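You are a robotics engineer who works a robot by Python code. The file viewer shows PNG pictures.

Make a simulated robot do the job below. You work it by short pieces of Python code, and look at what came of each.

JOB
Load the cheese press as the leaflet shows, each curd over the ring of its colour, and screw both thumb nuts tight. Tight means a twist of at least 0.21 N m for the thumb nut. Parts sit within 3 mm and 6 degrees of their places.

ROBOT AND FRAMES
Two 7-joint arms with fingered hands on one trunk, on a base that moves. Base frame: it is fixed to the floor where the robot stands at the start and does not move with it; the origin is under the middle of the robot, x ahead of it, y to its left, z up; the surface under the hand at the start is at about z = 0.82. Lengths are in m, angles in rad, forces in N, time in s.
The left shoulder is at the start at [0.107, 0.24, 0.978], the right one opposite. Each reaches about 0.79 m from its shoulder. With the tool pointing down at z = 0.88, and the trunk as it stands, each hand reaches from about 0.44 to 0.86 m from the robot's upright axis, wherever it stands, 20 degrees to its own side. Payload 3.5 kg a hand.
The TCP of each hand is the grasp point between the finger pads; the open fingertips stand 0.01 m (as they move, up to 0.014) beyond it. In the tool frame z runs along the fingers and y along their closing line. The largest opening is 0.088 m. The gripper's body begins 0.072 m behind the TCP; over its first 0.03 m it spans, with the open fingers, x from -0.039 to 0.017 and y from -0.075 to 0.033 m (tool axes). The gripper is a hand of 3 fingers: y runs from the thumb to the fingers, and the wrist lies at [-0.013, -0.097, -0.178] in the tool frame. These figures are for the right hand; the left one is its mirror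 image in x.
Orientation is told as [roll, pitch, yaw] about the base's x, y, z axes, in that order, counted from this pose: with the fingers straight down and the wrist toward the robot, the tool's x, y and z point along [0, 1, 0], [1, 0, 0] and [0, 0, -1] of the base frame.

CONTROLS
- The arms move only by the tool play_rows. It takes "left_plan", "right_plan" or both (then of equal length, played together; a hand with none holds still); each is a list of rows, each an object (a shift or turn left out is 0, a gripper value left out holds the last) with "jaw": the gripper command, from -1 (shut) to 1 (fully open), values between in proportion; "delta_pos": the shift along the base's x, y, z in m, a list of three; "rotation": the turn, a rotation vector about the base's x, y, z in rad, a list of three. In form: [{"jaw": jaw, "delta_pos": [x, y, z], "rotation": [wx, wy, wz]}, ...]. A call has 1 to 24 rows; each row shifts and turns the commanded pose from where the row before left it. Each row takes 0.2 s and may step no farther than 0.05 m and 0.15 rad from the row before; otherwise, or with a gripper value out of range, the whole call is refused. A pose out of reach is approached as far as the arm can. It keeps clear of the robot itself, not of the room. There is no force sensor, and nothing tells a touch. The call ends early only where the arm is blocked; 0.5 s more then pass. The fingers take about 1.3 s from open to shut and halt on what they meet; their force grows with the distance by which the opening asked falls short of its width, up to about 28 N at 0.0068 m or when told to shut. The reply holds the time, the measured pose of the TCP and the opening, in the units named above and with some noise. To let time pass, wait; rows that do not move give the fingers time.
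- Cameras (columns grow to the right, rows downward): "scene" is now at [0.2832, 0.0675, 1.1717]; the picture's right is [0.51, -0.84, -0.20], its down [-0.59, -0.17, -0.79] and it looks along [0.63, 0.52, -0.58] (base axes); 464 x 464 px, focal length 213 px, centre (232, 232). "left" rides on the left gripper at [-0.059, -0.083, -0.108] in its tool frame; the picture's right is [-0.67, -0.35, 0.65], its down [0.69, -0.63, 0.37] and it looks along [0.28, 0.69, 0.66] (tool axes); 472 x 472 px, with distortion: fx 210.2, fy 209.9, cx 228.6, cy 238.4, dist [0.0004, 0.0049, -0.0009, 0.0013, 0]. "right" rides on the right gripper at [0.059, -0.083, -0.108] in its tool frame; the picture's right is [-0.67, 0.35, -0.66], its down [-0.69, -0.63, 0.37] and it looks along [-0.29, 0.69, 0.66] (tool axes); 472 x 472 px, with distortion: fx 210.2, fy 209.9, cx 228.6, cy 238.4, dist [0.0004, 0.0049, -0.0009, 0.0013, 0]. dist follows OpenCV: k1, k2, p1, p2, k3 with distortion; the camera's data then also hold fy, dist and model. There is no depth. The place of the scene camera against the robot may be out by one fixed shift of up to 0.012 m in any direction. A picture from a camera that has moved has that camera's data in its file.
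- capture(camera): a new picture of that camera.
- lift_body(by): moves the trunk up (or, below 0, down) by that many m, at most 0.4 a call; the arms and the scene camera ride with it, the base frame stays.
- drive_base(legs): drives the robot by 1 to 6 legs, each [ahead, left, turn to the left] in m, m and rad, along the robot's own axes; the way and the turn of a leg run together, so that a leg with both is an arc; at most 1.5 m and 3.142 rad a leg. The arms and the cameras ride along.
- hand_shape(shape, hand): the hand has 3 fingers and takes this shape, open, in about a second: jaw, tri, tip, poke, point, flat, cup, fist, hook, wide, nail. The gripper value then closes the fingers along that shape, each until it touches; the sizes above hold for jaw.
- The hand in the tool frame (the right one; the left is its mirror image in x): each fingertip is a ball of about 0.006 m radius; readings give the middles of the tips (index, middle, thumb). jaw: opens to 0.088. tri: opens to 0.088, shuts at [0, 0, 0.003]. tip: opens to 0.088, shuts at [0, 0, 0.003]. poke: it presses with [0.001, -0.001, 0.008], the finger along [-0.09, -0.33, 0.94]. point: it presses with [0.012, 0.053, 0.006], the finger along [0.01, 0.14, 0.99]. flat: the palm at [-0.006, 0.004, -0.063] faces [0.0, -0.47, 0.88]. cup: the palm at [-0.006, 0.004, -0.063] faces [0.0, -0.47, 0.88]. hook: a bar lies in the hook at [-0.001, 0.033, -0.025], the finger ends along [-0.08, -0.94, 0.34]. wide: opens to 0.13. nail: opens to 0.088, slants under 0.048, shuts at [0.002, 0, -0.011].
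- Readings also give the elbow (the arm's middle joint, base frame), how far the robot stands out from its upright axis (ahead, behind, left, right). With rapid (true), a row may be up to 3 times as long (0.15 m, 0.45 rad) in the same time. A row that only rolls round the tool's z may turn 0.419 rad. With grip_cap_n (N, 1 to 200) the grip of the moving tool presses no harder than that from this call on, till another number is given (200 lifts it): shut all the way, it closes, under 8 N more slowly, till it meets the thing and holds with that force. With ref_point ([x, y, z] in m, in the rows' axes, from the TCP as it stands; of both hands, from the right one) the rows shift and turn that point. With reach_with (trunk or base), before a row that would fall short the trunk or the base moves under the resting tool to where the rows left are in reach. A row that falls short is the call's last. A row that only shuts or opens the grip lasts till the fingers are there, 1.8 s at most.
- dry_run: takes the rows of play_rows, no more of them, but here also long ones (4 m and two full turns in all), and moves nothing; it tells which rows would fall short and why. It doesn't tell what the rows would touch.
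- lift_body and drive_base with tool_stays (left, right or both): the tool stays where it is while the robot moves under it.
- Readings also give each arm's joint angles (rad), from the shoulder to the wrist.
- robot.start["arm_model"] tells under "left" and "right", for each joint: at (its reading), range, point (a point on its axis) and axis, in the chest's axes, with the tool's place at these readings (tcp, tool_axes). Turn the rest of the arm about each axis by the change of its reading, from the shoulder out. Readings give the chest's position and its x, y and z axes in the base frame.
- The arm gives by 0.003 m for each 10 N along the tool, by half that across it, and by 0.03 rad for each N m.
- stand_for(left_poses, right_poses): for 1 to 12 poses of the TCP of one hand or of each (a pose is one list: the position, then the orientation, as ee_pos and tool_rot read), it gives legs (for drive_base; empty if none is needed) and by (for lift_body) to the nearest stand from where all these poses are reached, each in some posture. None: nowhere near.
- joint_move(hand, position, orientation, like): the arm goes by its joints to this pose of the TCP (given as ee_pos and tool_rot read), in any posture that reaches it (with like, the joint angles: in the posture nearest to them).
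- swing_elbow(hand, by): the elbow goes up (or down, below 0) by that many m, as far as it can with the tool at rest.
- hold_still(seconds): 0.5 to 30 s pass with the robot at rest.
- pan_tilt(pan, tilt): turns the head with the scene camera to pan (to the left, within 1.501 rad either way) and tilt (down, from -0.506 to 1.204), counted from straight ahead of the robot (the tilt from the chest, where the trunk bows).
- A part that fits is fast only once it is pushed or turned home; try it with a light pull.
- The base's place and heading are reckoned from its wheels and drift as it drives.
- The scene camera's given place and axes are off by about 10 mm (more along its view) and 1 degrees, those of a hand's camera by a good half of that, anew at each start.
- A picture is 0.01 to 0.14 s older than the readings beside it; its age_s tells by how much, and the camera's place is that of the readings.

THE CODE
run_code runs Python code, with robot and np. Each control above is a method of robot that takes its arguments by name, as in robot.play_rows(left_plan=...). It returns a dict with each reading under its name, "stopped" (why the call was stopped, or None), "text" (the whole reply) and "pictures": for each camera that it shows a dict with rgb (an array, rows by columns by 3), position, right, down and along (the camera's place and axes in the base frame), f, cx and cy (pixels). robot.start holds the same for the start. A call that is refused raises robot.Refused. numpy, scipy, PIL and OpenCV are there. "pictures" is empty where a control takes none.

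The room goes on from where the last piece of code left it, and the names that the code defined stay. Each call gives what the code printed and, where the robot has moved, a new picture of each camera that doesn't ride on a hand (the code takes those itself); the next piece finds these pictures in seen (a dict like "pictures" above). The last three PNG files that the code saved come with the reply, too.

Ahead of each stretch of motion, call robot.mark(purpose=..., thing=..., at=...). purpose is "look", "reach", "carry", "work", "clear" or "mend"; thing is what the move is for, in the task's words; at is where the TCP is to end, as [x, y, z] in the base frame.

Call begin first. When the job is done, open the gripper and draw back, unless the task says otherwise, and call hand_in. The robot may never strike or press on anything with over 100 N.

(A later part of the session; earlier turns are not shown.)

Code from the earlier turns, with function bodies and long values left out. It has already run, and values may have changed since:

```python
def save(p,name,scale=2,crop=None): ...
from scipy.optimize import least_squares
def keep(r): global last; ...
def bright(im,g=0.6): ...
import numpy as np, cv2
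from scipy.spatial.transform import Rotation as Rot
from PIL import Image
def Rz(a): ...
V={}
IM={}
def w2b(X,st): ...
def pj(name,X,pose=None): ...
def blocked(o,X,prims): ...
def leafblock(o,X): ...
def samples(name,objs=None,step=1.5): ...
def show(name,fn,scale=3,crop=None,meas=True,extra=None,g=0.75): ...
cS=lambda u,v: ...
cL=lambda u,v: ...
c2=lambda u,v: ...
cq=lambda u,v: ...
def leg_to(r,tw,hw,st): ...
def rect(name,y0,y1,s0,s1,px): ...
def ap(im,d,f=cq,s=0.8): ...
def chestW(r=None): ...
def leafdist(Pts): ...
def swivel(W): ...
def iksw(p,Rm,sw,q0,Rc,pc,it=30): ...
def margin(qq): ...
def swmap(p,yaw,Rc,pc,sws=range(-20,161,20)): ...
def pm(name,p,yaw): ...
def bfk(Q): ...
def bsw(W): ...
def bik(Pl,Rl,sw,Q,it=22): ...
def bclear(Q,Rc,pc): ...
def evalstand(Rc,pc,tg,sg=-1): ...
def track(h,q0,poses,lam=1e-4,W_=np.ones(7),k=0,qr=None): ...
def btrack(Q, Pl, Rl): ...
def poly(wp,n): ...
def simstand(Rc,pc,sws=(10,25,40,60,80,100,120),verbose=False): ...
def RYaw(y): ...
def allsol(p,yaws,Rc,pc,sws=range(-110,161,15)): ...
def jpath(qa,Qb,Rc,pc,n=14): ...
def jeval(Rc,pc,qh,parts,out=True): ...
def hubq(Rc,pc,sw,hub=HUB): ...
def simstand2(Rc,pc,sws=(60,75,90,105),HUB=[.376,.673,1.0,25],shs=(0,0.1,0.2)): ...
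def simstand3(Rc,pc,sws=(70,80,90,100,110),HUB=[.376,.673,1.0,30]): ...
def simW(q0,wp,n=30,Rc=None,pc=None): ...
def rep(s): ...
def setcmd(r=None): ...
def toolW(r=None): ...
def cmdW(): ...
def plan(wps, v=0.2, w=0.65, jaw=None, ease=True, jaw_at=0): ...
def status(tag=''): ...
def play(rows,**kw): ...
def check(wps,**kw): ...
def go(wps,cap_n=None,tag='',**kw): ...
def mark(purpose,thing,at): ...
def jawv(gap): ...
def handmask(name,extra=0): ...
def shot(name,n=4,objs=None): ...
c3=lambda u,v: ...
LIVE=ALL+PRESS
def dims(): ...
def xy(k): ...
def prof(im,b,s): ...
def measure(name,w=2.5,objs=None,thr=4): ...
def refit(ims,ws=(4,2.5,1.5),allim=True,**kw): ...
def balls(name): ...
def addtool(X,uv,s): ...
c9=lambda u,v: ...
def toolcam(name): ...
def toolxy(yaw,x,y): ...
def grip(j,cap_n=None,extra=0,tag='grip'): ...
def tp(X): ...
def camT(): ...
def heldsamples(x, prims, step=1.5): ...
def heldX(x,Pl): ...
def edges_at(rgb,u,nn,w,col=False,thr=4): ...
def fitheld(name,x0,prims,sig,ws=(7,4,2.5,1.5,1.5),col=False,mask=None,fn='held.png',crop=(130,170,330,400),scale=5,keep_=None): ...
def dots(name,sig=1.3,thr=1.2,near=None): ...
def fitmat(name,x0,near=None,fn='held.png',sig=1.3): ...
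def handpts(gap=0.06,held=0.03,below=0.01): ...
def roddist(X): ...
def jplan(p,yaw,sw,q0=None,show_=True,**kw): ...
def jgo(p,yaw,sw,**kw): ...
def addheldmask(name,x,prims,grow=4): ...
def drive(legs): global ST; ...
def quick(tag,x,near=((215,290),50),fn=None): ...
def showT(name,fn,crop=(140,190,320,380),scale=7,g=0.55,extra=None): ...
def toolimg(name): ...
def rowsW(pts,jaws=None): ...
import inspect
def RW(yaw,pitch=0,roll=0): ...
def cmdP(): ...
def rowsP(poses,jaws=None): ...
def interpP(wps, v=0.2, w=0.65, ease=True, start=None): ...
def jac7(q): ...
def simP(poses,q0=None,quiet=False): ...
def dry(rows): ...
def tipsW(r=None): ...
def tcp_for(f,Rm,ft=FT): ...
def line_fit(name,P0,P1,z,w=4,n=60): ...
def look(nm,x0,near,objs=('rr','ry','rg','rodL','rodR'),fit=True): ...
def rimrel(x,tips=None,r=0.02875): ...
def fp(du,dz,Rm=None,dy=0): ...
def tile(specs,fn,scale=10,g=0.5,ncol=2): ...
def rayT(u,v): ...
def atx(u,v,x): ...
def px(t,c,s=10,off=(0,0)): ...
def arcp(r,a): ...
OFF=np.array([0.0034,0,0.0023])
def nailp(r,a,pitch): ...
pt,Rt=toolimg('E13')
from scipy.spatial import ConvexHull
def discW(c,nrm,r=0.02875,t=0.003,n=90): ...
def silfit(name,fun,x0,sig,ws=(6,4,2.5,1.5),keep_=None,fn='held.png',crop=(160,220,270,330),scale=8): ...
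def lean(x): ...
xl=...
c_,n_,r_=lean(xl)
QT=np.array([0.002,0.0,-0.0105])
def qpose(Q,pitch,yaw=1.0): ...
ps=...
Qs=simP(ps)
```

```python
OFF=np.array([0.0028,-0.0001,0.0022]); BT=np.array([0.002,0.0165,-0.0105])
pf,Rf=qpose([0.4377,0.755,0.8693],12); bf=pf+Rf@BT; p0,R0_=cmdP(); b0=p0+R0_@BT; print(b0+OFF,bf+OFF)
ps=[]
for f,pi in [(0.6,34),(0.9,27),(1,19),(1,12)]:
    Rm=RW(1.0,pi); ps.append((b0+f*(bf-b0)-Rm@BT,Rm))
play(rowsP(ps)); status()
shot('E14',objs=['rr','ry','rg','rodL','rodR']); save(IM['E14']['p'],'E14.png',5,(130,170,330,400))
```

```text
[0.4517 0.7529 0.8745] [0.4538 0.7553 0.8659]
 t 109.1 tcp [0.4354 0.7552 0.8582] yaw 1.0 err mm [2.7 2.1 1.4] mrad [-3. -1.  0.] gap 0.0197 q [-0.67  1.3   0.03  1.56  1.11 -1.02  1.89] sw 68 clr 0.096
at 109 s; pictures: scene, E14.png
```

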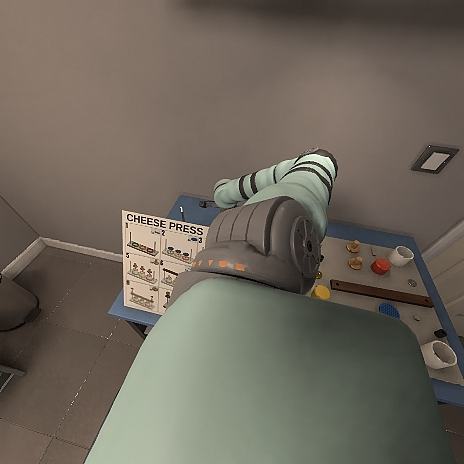

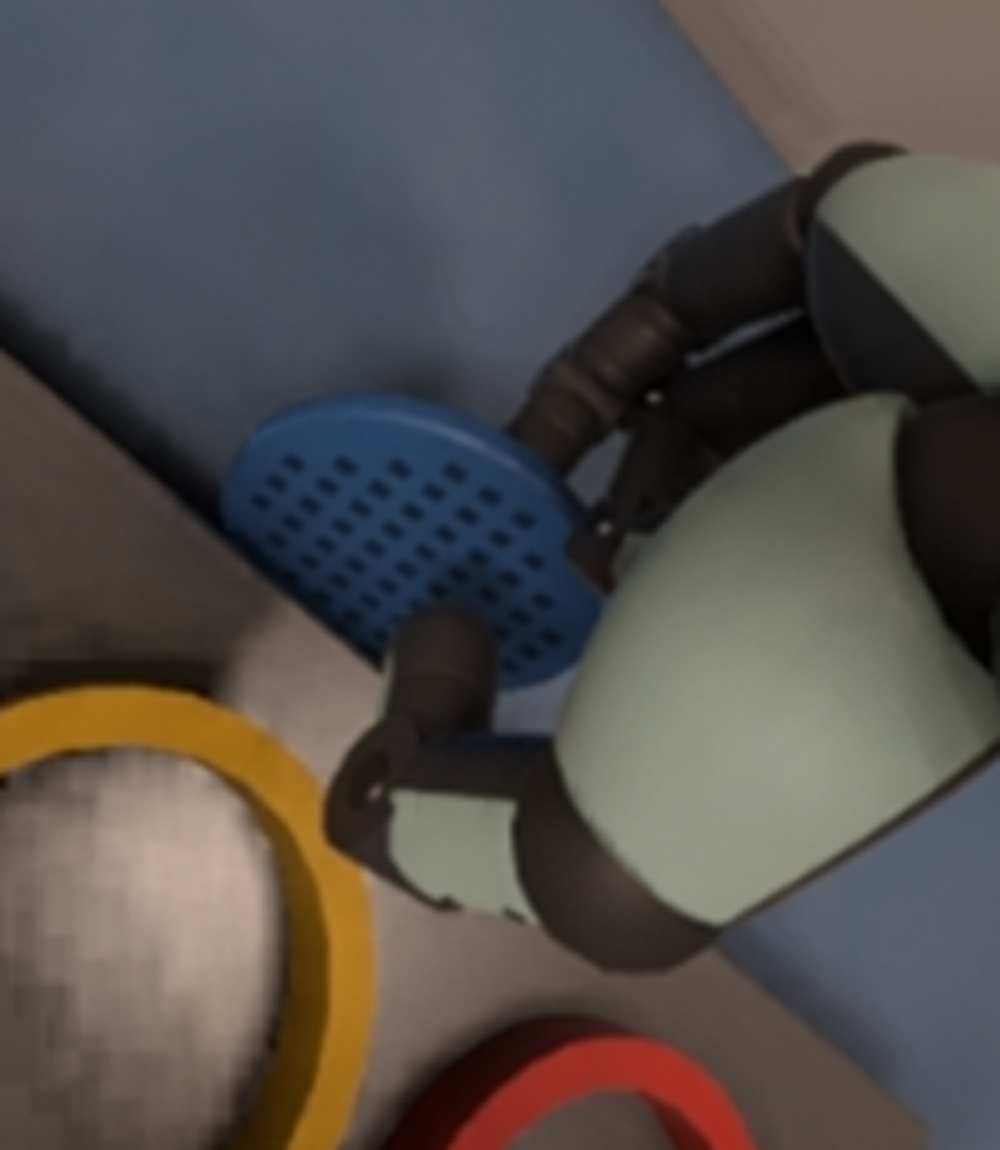

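```python
grip(-1,5)
shot('E15',objs=['rr','ry','rg','rodL','rodR']); save(IM['E15']['p'],'E15.png',5,(130,170,330,400))
```

```text
grip t 110.8 tcp [0.4356 0.7551 0.8578] yaw 1.1 err mm [2.9 2.1 1. ] mrad [-3. -3. -2.] gap 0.0014 q [-0.67  1.3   0.03  1.56  1.11 -1.02  1.88] sw 68 clr 0.096 
   tips [[0.003, 0.0038, -0.0102], [-0.0073, -0.0031, -0.0448], [0.002, -0.0103, -0.0122]]
at 111 s; pictures: scene, E15.png
```

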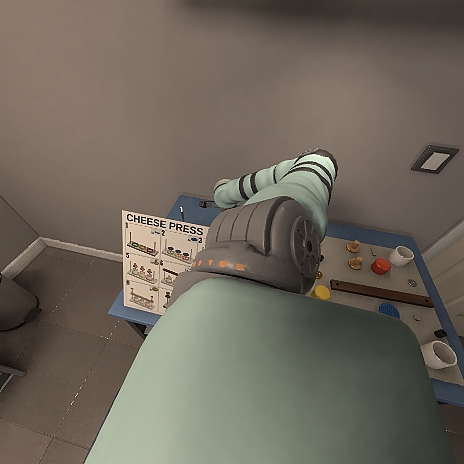

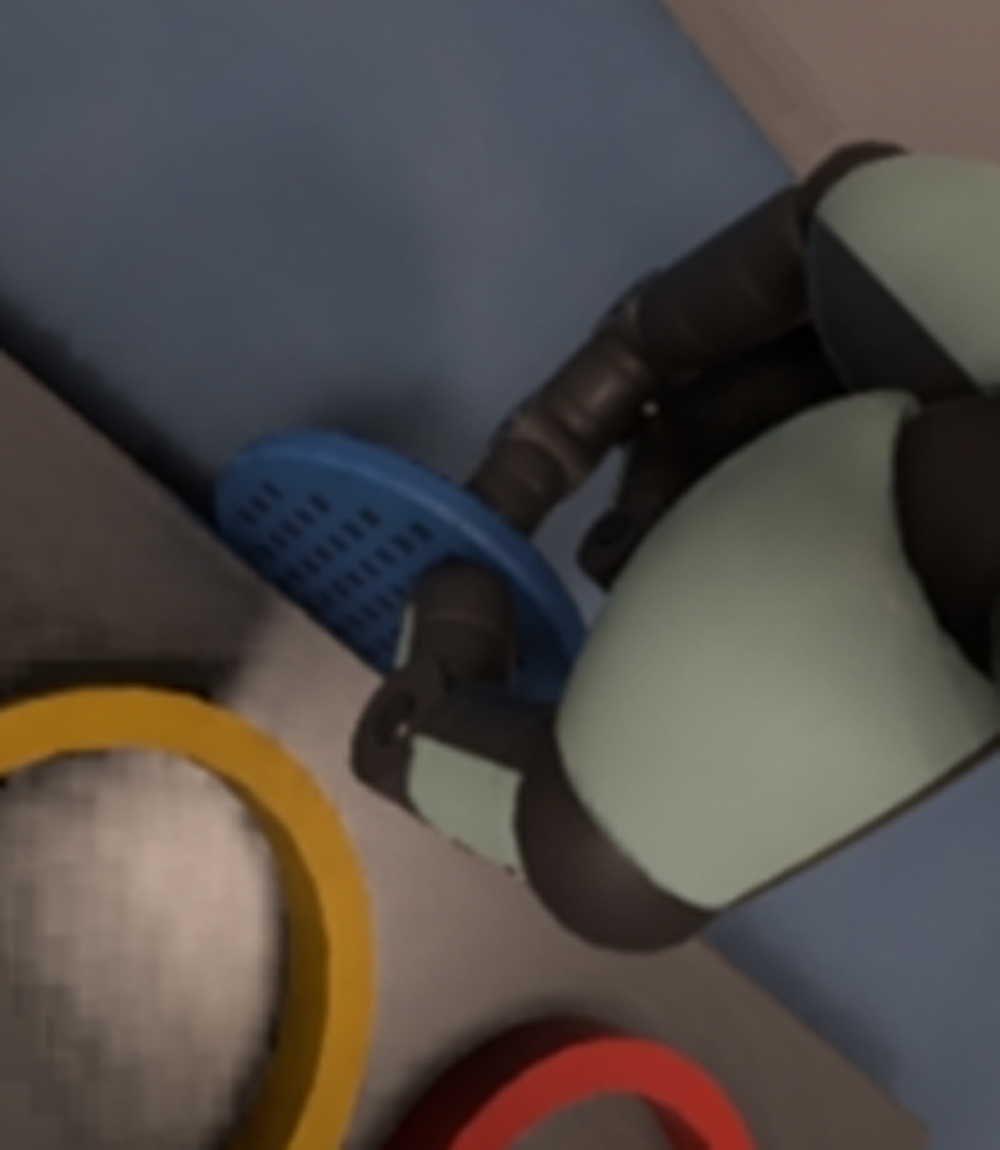

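```python
LR=np.array([0.002,-0.003,0.0387])
def lpose(L,pitch,yaw=1.0,lr=None): Rm=RW(yaw,pitch); return (np.array(L)-OFF-Rm@(LR if lr is None else lr),Rm)
p0,R0_=cmdP(); print(p0+OFF+R0_@LR)
ws=[(p0+[0.004,0,0.012],R0_),lpose([0.430,0.755,0.857],14),lpose([0.395,0.755,0.864],28),lpose([0.353,0.755,0.855],45)]
ps=interpP(ws,v=0.1,w=0.55); simP(ps)
mark('mend','fallen blue mat',ws[-1][0]+OFF)
play(rowsP(ps)); status(); print(last['right_fingertips'])
shot('E16',objs=['rr','ry','rg','rodL','rodR']); save(IM['E16']['p'],'E16.png',4,(100,150,330,400))
```

```text
[0.4245 0.7548 0.8218]
sim: min clr 0.094 min margin 0.37 (row 2) sw 64..71 end q [-0.58  1.32  0.06  1.33  2.02 -1.3   1.33]
 t 112.8 tcp [0.3819 0.7552 0.881 ] yaw 1.2 err mm [2.2 1.5 3. ] mrad [-0. -3. -3.] gap 0.0001 q [-0.58  1.32  0.06  1.32  2.03 -1.3   1.31] sw 71 clr 0.096 
[[0.0041, 0.0042, -0.0102], [-0.008, -0.0026, -0.0486], [0.002, -0.0103, -0.0122]]
at 113 s; pictures: scene, E16.png
```

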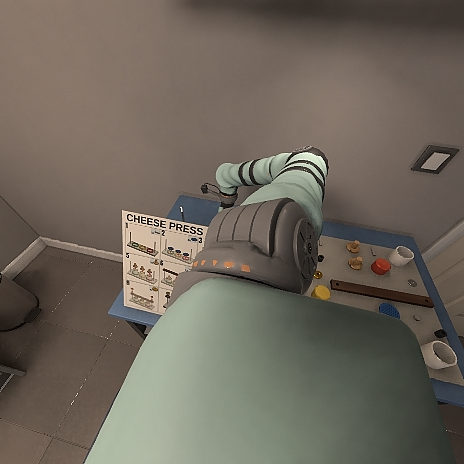

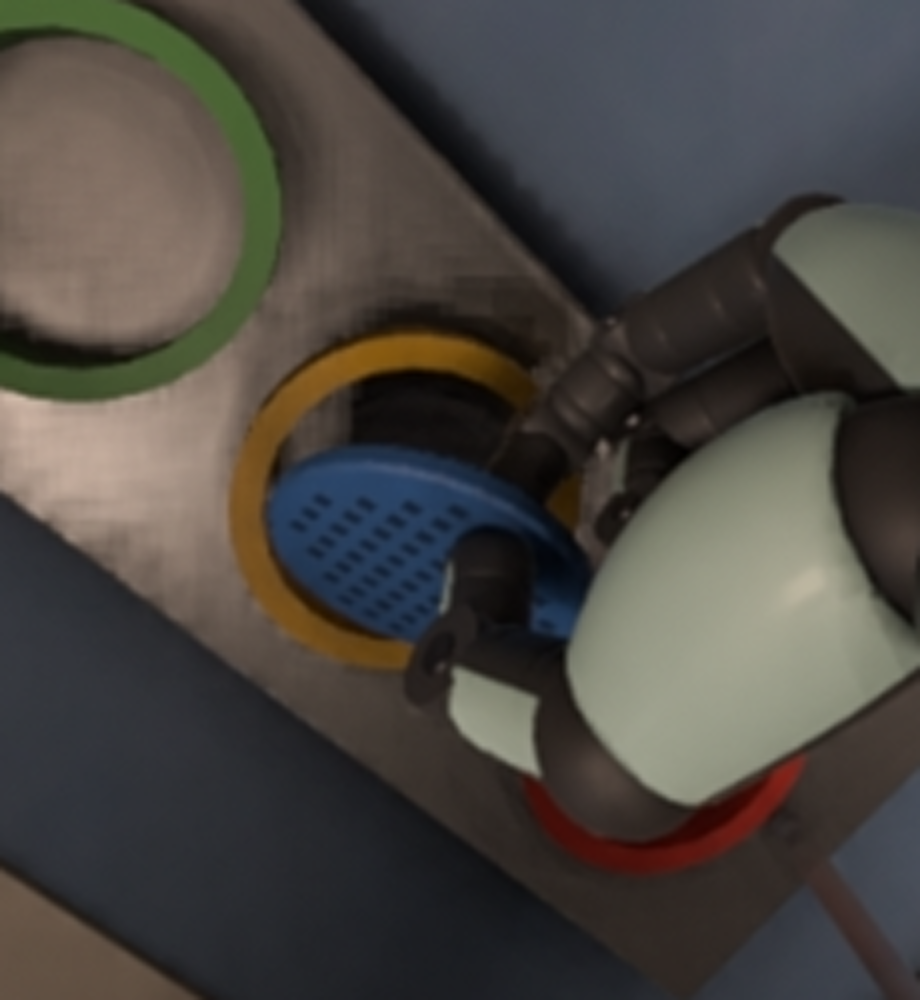

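```python
def maskpoly(name,X,grow=3):
    u=pj(name,X); h=ConvexHull(u).vertices; m=np.zeros((472,472),np.uint8); cv2.fillConvexPoly(m,np.round(u[h]).astype(np.int32),1)
    IM[name]['mask']=IM[name]['mask']|(cv2.dilate(m,np.ones((2*grow+1,2*grow+1),np.uint8))>0)
pt,Rt=toolimg('E16'); n0=Rt@[0,-1,0.0]; c0=pt+Rt@[0.002,-0.003,0.01]
maskpoly('E16',discW(c0,n0),5)
refit(['E16'],ws=(5,3,2,1.5),allim=False,free=lambda n:n.startswith('iE16_')); show('E16','E16s.png',4,(100,150,330,400))
pt,Rt=toolimg('E16'); print(pt,cmdP()[0])
def free5(x): return x[:3],Rz(x[4])@[-np.sin(x[3]),0,np.cos(x[3])]
kp=lambda u: ~((u[:,0]>201)&(u[:,1]>296))&(u[:,0]<245)&~((u[:,0]>220)&(u[:,0]<238))
xl=silfit('E16',lambda x:discW(*free5(x),t=0.0028),np.r_[pt+Rt@[0.002,-0.003,0.01],np.radians(45),0.02],np.array([.002,.003,.002,.15,.15]),keep_=kp,crop=(150,230,260,340))
c_,n_=free5(xl); print('centre',c_,'alpha',np.degrees(xl[3]),'yaw',np.degrees(xl[4]),'tool',(c_-pt)@Rt,n_@Rt, xy('ry'))
```

```text
{'E16': (765, 0.23)}
[0.3821 0.7548 0.881 ] [0.3797 0.7536 0.878 ]
[0.3725 0.7562 0.8756 0.6899 0.1714] [0.0003 0.0003 0.0014 0.009  0.0168] 53
centre [0.3725 0.7562 0.8756] alpha 39.528717576464985 yaw 9.822153839242723 tool [ 0.0016 -0.0029  0.0107] [-0.0963 -0.9901 -0.1022] [0.3724 0.7557]
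at 113 s; pictures: E16s.png, held.png
```

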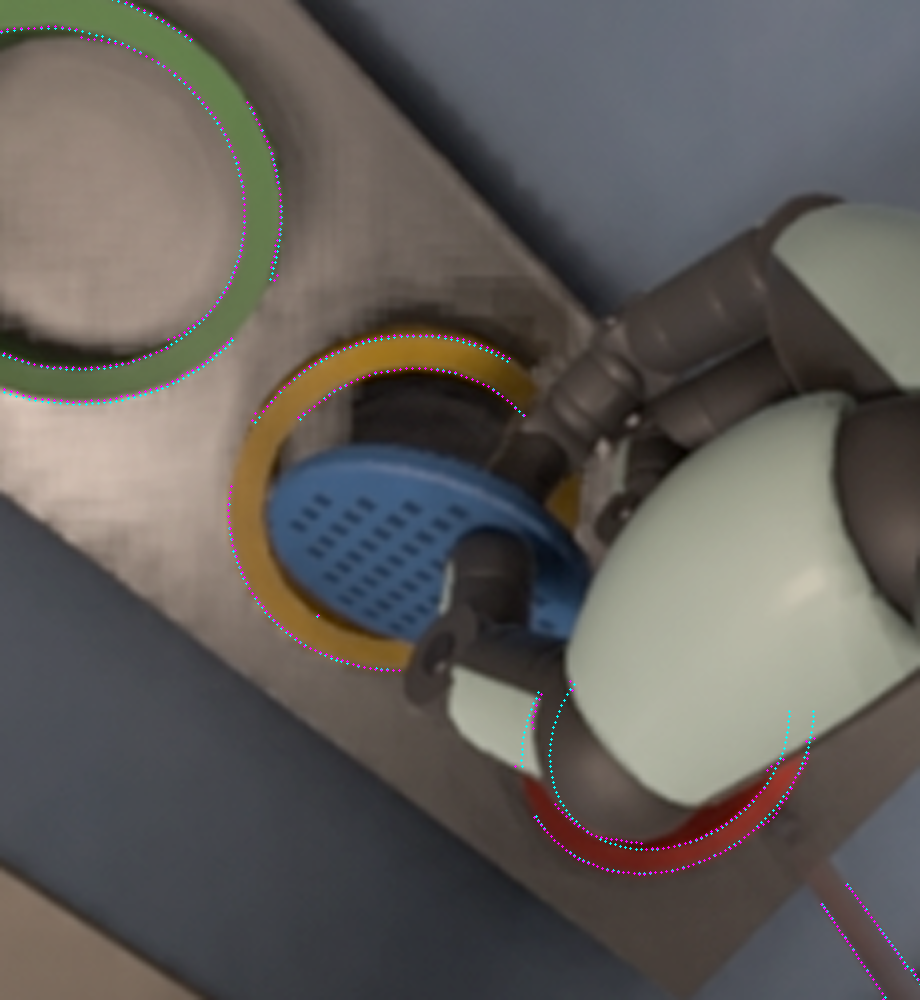

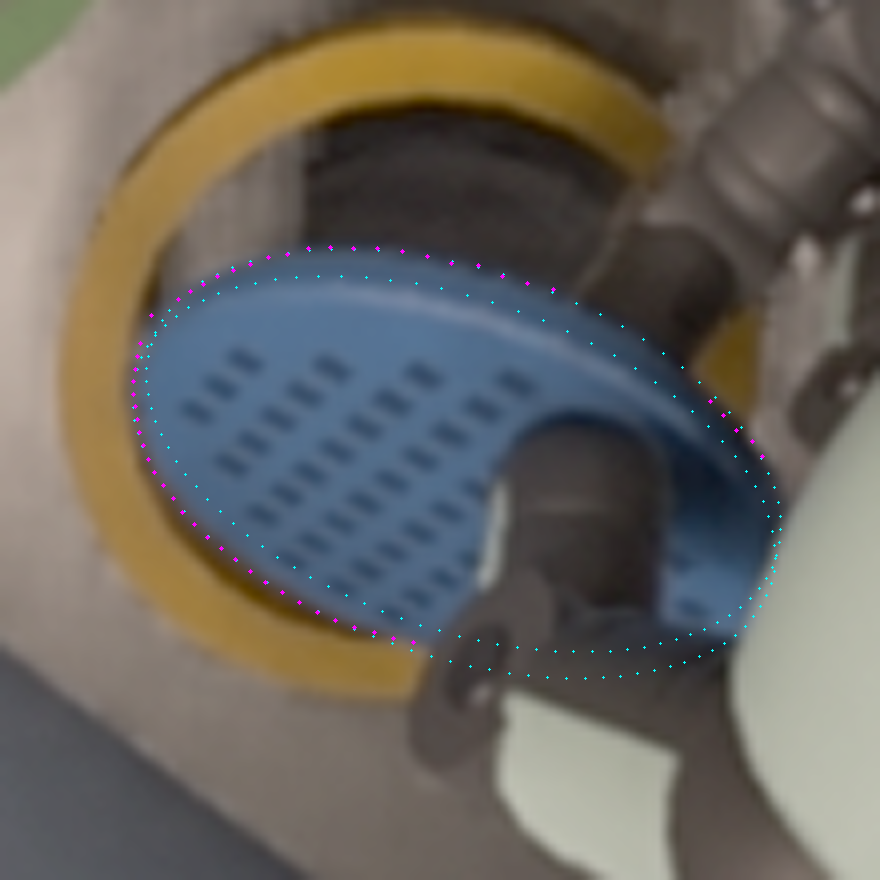

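```python
p0,R0_=cmdP()
ps=[(p0+np.array(d)*1e-3,R0_) for d in [(-0.5,-0.5,-8),(-1.5,-0.7,-15),(-3.5,-1.0,-16.7),(-5,-1.3,-17)]]
play(rowsP(ps)); status()
shot('E17',objs=['rr','ry','rg','rodL','rodR']); save(IM['E17']['p'],'E17.png',7,(140,210,280,360))
pt,Rt=toolimg('E17'); maskpoly('E17',discW(pt+Rt@[0.0016,-0.0029,0.0107],Rt@[-0.096,-0.99,-0.102]),5)
refit(['E17'],ws=(5,3,2,1.5),allim=False,free=lambda n:n.startswith('iE17_')); pt,Rt=toolimg('E17')
xl=silfit('E17',lambda x:discW(*free5(x),t=0.0028),np.r_[pt+Rt@[0.0016,-0.0029,0.0107],np.radians(39),0.17],np.array([.002,.003,.0015,.15,.15]),keep_=kp,crop=(150,230,260,340))
c_,n_=free5(xl); print('centre',c_,'alpha',np.degrees(xl[3]),'yaw',np.degrees(xl[4]),'tool',(c_-pt)@Rt,n_@Rt, xy('ry'),discW(c_,n_)[:,2].min())
```

```text
t 114.0 tcp [0.3777 0.7522 0.8633] yaw 1.2 err mm [ 3.  -0.1  2.3] mrad [-2. -2. -2.] gap 0.0001 q [-0.55  1.29  0.02  1.31  1.99 -1.27  1.31] sw 72 clr 0.086 
{'E17': (832, 0.15)}
[0.3677 0.7541 0.8575 0.6946 0.1664] [0.0003 0.0003 0.0011 0.0079 0.014 ] 54
centre [0.3677 0.7541 0.8575] alpha 39.79981788330086 yaw 9.53638786514283 tool [ 0.0015 -0.0027  0.0111] [-0.0929 -0.9907 -0.0997] [0.3724 0.7557] 0.8379080641328918
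at 114 s; pictures: scene, E17.png, held.png
```

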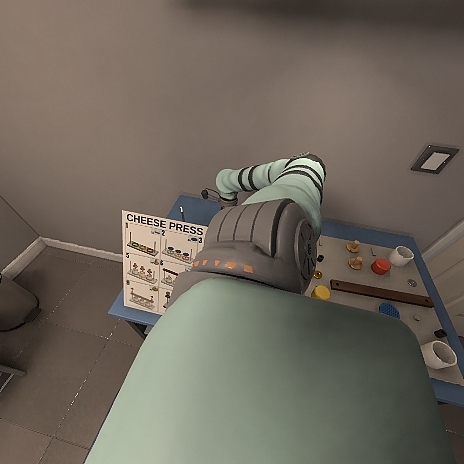

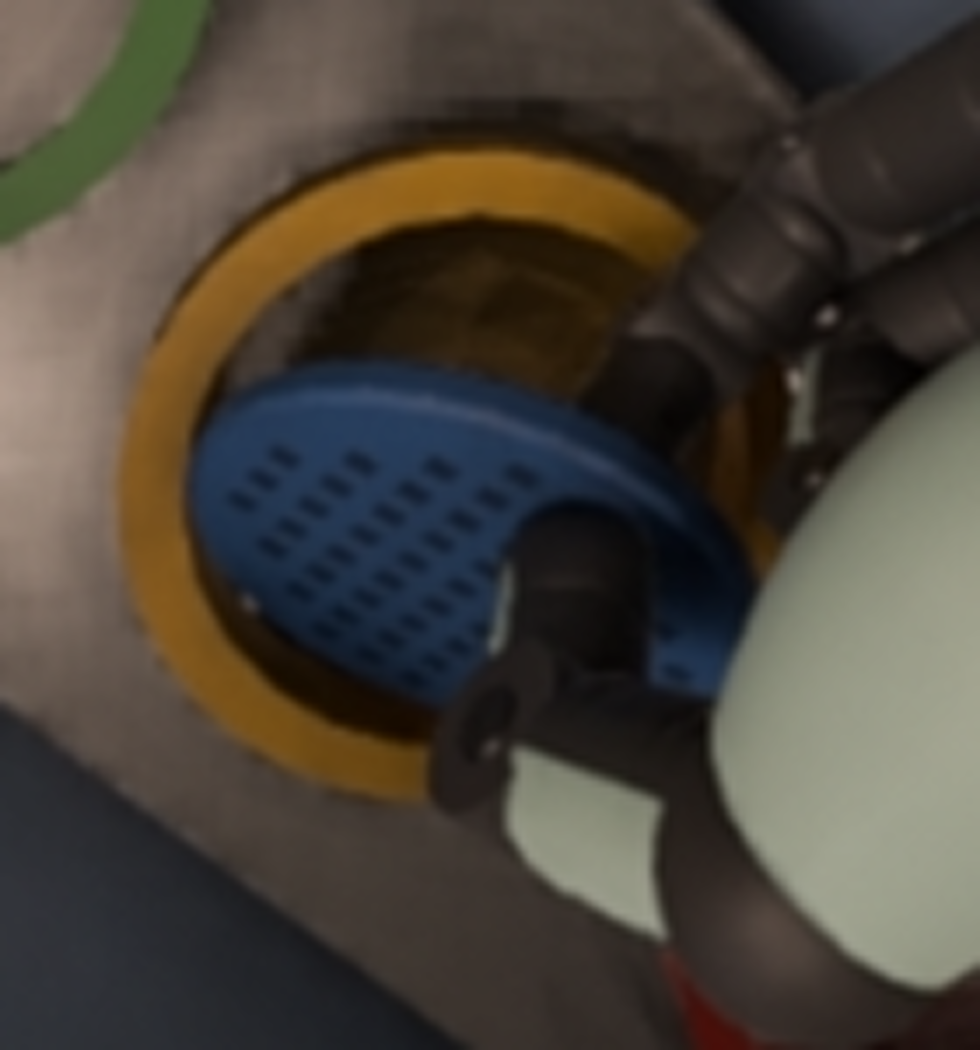

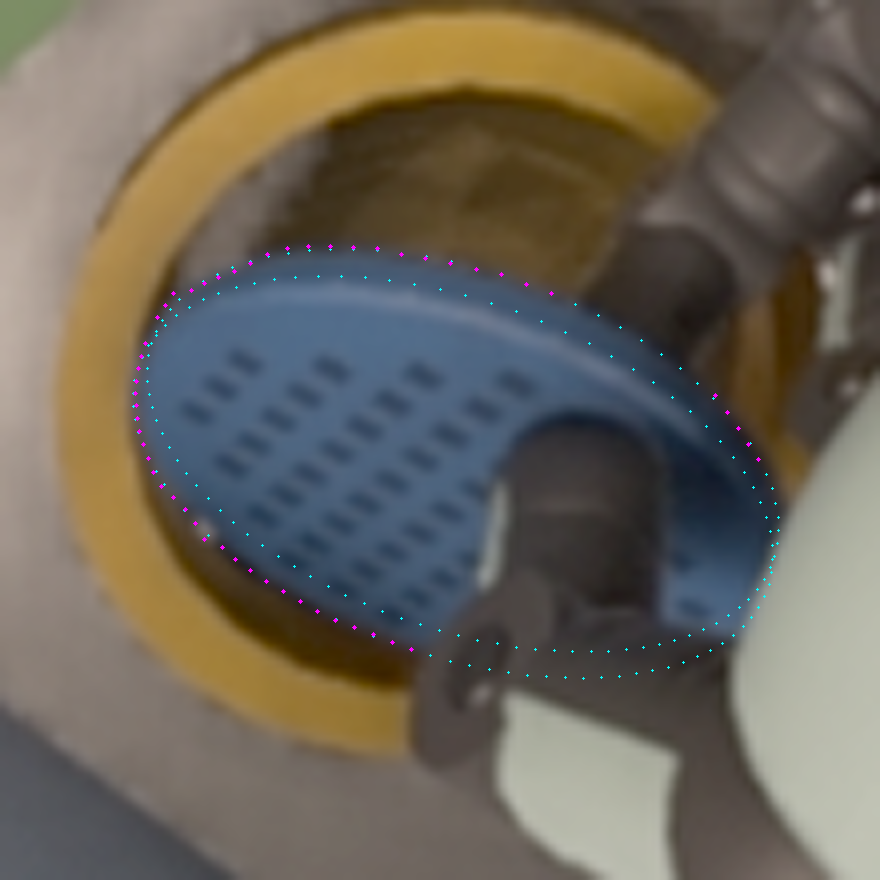

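```python
p0,R0_=cmdP()
rows=rowsP([(p0+np.array([-1.0,-0.1,-0.3])*1e-3,R0_)])
play(rows+[dict(jaw=-0.72)]); status(); print(last['right_fingertips'])
p0,R0_=cmdP()
mark('clear','blue mat',p0+[0.035,0,0.04])
ps=[(p0+[0.018,0.002,0.005],R0_),(p0+[0.032,0.003,0.017],RW(1,42)),(p0+[0.036,0.003,0.033],RW(1,36)),(p0+[0.036,0.003,0.042],RW(1,31))]
play(rowsP(ps)); status()
shot('E18',objs=['rr','ry','rg','rodL','rodR']); save(IM['E18']['p'],'E18.png',4,(80,200,320,440))
```

```text
t 115.6 tcp [0.3759 0.7539 0.8632] yaw 1.2 err mm [2.2 1.7 2.5] mrad [-2. -2. -2.] gap 0.013 q [-0.55  1.29  0.02  1.31  1.99 -1.27  1.31] sw 71 clr 0.086 
[[0.0016, 0.0123, -0.0105], [-0.0071, -0.0031, -0.0401], [0.0019, -0.0125, -0.0108]]
 t 116.9 tcp [0.4102 0.7559 0.9044] yaw 1.2 err mm [0.5 0.7 1.7] mrad [-3. -2. -3.] gap 0.0131 q [-0.78  1.43  0.16  1.49  1.78 -1.08  1.48] sw 64 clr 0.129
at 117 s; pictures: scene, E18.png
```

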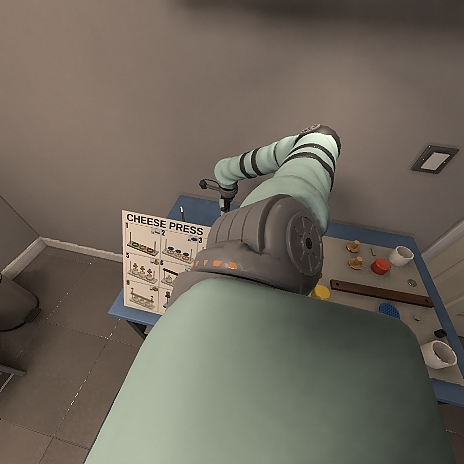

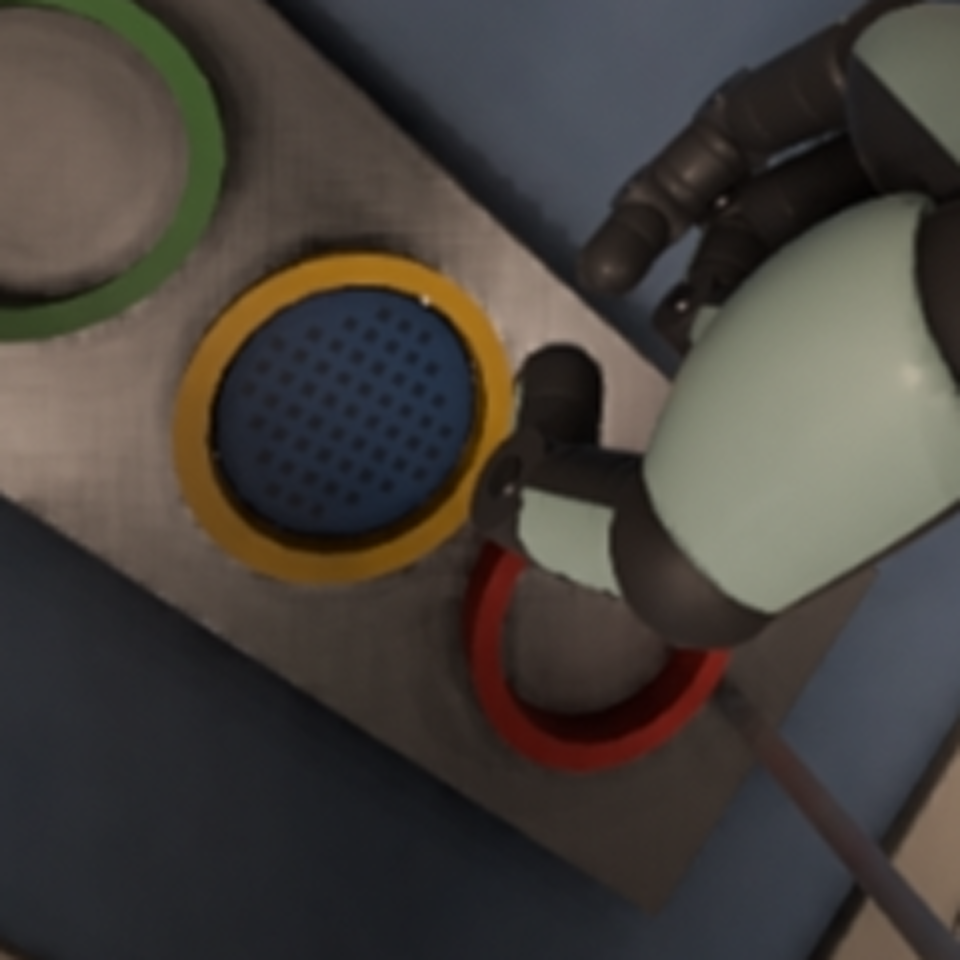

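```python
refit(['E18'],ws=(4,2.5,1.5),allim=False,free=lambda n:n.startswith('iE18_')); pt,Rt=toolimg('E18')
x0=np.r_[(np.r_[xy('ry'),0.841]-pt)@Rt,-np.radians(31),0]
x=fitmat('E18',x0,near=((166,303),30)); n_=Rt@Rot.from_rotvec([x[3],x[4],0]).as_matrix()@[0,0,-1]; print('mat W',pt+Rt@x[:3],'normal',n_.round(3),xy('ry'),V['base_z'])
print(dims())
for k in LIVE: print(k,xy(k))
```

```text
{'E18': (906, 0.18)}
mat mm [ 0.88  0.42 76.43] tilt deg [-30.3   0.4] n 38 res 0.06 miss 3
mat W [0.3717 0.7554 0.8393] normal [ 0.013 -0.007  1.   ] [0.3724 0.7557] 0.8395551739755457
{'zb': 0.8261, 'zt': 0.8197, 'mat_z1': 0.8404, 'mould_z1': 0.8773, 'curd_z1': 0.8667, 'fol_z1': 0.8685, 'sp_z1': 0.8489, 'wa_z1': 0.8312, 'nut_z1': 0.8429, 'bar_z1': 0.8415, 'ring_z1': 0.8489, 'rod_z1': 0.9766, 'mat_r': 0.0288, 'mat_z0': 0.8379, 'mould_r': 0.029, 'mould_ri': 0.0251, 'curd_r': 0.0242, 'fol_r': 0.0098, 'fd_r': 0.0243, 'fd_z1': 0.8375, 'fd_z0': 0.8305, 'sp_r': 0.0099, 'sp_ri': 0.004, 'wa_r': 0.0144, 'wa_z0': 0.829, 'nut_r': 0.0139, 'nut_z0': 0.8343, 'nut_ri': 0.0035, 'hole_r': 0.0045, 'bar_z0': 0.828, 'ring_r': 0.0361, 'ring_ri': 0.0296, 'base_z': 0.8396, 'rod_r': 0.0038, 'curd_z0': 0.8317, 'sp_z0': 0.8297, 'md_z1': 0.8242, 'md_z0': 0.8194}
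None
mat1 [0.1116 0.3787]
mat2 [0.2068 0.1794]
m1 [0.1308 0.2108]
m2 [0.1032 0.0934]
m3 [0.435  0.0867]
cg [0.1796 0.476 ]
cy [0.2133 0.391 ]
cr [0.3716 0.1708]
f1 [0.4635 0.4597]
f2 [0.3739 0.2503]
f3 [0.4515 0.2462]
sp1 [0.3654 0.3776]
sp2 [0.1719 0.0462]
w1 [0.3724 0.4705]
w2 [0.3406 0.0629]
n1 [0.2861 0.4749]
n2 [0.2926 0.3916]
rr [0.3744 0.6705]
ry [0.3724 0.7557]
rg [0.3703 0.8411]
rodR [0.3757 0.6157]
rodL [0.3687 0.8961]
at 117 s; pictures: held.png
```

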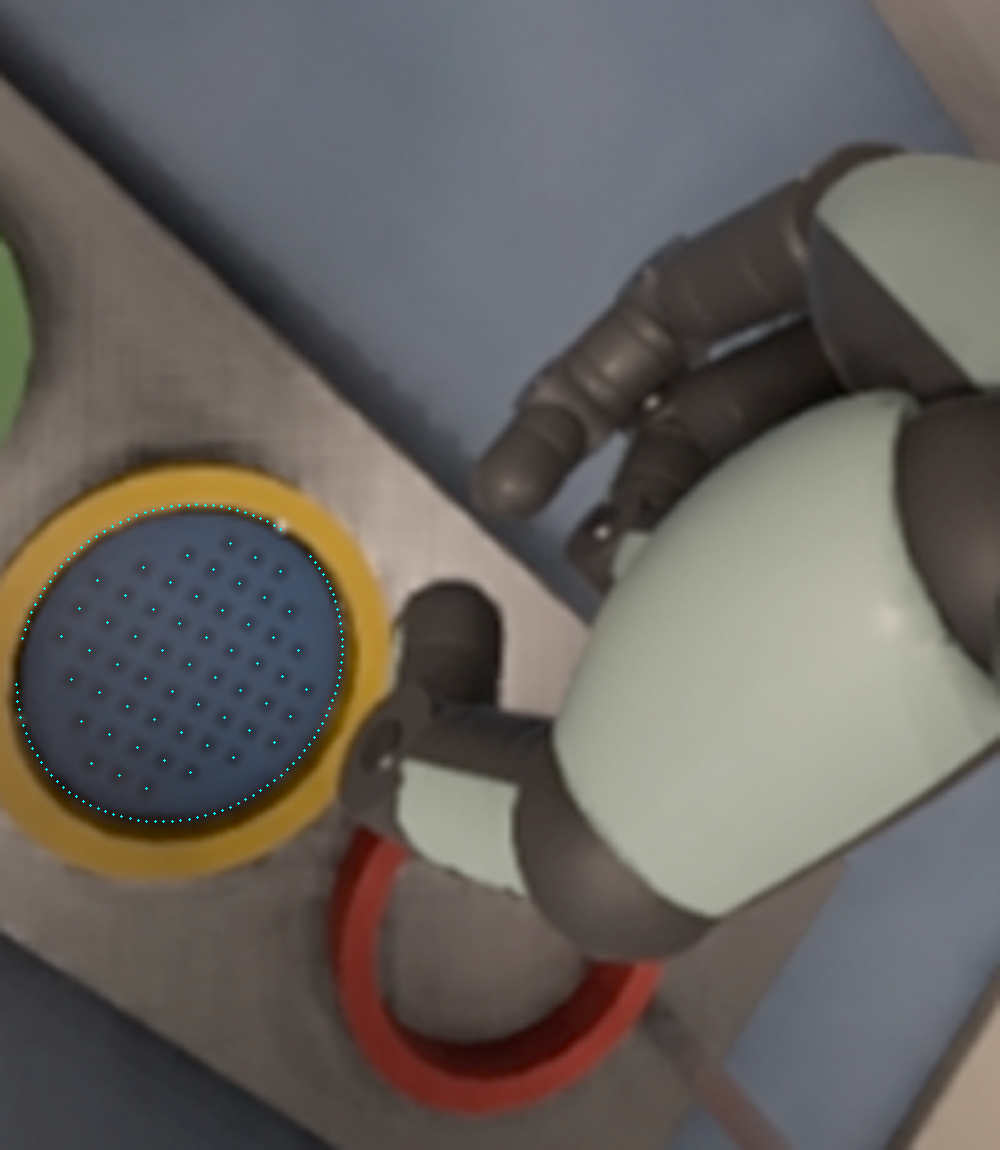

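```python
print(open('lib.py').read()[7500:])
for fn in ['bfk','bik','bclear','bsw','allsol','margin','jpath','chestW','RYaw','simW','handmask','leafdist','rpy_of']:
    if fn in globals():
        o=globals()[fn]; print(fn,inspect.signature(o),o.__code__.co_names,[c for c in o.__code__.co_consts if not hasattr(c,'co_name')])
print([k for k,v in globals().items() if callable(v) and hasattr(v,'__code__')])
print(chestW())
```

```text
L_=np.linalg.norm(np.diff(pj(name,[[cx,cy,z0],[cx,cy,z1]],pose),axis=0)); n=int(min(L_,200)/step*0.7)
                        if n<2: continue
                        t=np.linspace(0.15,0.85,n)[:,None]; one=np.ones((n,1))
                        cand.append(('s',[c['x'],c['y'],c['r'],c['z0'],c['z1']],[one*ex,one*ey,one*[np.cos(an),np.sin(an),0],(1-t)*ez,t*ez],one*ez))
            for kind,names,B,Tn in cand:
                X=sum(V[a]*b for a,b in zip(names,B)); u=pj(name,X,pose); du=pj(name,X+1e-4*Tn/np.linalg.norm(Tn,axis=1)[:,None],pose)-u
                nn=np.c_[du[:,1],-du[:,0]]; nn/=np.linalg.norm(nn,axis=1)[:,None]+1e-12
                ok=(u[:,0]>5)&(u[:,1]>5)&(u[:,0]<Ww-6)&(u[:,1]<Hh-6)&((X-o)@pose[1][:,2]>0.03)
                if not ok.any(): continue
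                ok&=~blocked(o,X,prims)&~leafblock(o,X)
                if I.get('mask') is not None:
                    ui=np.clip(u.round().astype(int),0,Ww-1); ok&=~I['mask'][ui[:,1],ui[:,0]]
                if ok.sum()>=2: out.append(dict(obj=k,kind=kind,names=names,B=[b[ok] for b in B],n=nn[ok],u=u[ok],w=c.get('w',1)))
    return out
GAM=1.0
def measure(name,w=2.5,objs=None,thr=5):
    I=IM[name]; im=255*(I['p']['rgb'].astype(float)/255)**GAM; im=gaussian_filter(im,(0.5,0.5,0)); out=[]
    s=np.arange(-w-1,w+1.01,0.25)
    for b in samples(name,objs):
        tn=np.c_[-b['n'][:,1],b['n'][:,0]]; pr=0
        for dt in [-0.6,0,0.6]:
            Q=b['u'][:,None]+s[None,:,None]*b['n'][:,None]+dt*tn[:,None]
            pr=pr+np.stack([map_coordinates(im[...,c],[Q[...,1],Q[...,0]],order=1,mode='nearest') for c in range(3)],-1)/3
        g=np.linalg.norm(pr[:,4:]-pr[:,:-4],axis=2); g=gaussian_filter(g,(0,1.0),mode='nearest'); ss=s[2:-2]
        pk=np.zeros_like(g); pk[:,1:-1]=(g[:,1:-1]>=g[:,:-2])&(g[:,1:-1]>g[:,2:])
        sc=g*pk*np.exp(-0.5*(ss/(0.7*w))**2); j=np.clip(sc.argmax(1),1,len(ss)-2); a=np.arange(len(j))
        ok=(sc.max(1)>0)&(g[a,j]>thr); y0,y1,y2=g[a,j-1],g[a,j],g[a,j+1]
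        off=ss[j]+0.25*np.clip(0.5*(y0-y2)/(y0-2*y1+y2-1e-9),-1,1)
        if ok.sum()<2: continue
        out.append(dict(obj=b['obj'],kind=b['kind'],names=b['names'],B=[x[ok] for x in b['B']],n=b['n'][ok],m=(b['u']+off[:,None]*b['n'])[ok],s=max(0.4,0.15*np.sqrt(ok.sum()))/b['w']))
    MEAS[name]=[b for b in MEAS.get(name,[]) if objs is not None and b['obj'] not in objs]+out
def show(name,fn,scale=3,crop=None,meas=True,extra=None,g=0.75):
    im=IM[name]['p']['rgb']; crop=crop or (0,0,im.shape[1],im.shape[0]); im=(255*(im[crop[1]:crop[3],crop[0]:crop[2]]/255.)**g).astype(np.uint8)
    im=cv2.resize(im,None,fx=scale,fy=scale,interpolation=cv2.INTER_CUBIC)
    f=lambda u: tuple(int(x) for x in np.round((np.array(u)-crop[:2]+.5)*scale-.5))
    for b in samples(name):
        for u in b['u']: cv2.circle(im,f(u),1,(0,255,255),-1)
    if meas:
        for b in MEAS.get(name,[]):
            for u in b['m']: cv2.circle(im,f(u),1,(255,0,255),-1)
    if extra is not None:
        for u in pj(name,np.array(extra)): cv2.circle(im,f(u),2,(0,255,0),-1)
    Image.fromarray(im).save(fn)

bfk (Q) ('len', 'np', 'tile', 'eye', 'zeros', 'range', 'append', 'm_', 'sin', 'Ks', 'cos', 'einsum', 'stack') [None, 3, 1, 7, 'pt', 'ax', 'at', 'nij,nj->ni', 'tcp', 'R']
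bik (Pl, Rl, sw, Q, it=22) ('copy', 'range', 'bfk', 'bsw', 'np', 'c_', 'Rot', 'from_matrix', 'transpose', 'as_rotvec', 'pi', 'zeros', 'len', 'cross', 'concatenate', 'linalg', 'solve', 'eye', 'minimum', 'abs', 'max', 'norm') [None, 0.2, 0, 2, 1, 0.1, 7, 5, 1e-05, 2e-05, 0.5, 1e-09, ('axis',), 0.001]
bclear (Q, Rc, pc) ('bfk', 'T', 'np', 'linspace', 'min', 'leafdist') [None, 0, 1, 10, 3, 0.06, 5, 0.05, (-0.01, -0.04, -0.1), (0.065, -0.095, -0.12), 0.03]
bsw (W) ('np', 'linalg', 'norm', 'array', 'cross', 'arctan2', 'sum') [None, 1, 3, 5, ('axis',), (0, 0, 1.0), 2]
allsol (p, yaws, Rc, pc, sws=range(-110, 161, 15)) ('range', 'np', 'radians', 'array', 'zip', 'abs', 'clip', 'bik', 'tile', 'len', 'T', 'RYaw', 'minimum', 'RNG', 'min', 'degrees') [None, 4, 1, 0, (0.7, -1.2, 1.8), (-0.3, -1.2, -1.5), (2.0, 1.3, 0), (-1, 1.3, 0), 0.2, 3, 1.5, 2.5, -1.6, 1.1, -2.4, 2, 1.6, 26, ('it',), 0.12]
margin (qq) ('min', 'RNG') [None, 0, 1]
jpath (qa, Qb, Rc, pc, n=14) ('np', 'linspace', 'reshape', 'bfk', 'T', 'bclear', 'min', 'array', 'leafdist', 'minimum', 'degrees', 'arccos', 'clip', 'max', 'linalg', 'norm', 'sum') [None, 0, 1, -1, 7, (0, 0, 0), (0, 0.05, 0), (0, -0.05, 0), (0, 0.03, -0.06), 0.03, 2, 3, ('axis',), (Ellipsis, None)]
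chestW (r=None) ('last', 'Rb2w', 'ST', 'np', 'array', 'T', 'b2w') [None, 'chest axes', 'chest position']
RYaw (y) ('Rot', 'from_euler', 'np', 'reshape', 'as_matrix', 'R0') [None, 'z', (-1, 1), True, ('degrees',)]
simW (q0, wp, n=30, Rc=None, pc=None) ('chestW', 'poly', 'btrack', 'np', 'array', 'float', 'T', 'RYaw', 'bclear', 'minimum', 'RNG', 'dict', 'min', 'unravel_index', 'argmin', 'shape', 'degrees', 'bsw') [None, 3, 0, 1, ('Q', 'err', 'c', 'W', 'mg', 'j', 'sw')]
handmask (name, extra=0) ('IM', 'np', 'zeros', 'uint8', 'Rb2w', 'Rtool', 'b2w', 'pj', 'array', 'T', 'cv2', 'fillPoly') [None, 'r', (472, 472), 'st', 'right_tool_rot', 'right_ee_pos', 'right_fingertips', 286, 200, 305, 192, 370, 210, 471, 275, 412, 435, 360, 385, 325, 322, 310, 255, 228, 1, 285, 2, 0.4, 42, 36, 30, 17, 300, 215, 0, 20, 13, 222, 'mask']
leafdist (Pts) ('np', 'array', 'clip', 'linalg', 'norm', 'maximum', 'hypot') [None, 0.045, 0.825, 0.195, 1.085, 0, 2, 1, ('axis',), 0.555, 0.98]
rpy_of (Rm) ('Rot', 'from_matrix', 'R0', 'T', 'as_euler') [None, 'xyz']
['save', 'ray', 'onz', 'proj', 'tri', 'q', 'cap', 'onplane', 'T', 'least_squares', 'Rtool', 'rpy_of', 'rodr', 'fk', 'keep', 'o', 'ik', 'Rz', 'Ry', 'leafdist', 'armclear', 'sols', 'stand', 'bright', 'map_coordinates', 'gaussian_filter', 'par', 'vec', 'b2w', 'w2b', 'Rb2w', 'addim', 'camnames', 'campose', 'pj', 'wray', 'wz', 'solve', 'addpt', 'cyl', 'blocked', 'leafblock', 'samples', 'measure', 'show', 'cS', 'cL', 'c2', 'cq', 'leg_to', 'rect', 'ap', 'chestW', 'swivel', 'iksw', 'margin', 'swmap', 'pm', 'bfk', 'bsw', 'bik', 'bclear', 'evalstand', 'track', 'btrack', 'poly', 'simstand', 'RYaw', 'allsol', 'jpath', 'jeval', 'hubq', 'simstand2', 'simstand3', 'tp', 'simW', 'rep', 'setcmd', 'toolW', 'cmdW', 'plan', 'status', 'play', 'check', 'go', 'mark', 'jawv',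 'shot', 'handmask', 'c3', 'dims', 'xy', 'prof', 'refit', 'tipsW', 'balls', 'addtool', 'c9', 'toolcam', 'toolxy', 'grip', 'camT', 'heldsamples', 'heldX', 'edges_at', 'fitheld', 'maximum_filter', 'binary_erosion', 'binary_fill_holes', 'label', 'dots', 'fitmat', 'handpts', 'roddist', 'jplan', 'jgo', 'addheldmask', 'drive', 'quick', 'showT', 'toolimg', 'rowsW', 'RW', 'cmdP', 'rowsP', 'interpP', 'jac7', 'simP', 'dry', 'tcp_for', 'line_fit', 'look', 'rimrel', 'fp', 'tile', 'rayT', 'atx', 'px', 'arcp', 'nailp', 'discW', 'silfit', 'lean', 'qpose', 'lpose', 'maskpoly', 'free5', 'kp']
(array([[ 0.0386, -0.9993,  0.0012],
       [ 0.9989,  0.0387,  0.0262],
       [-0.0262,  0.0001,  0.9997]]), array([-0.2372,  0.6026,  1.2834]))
at 117 s; pictures: none, as the robot has not moved
```

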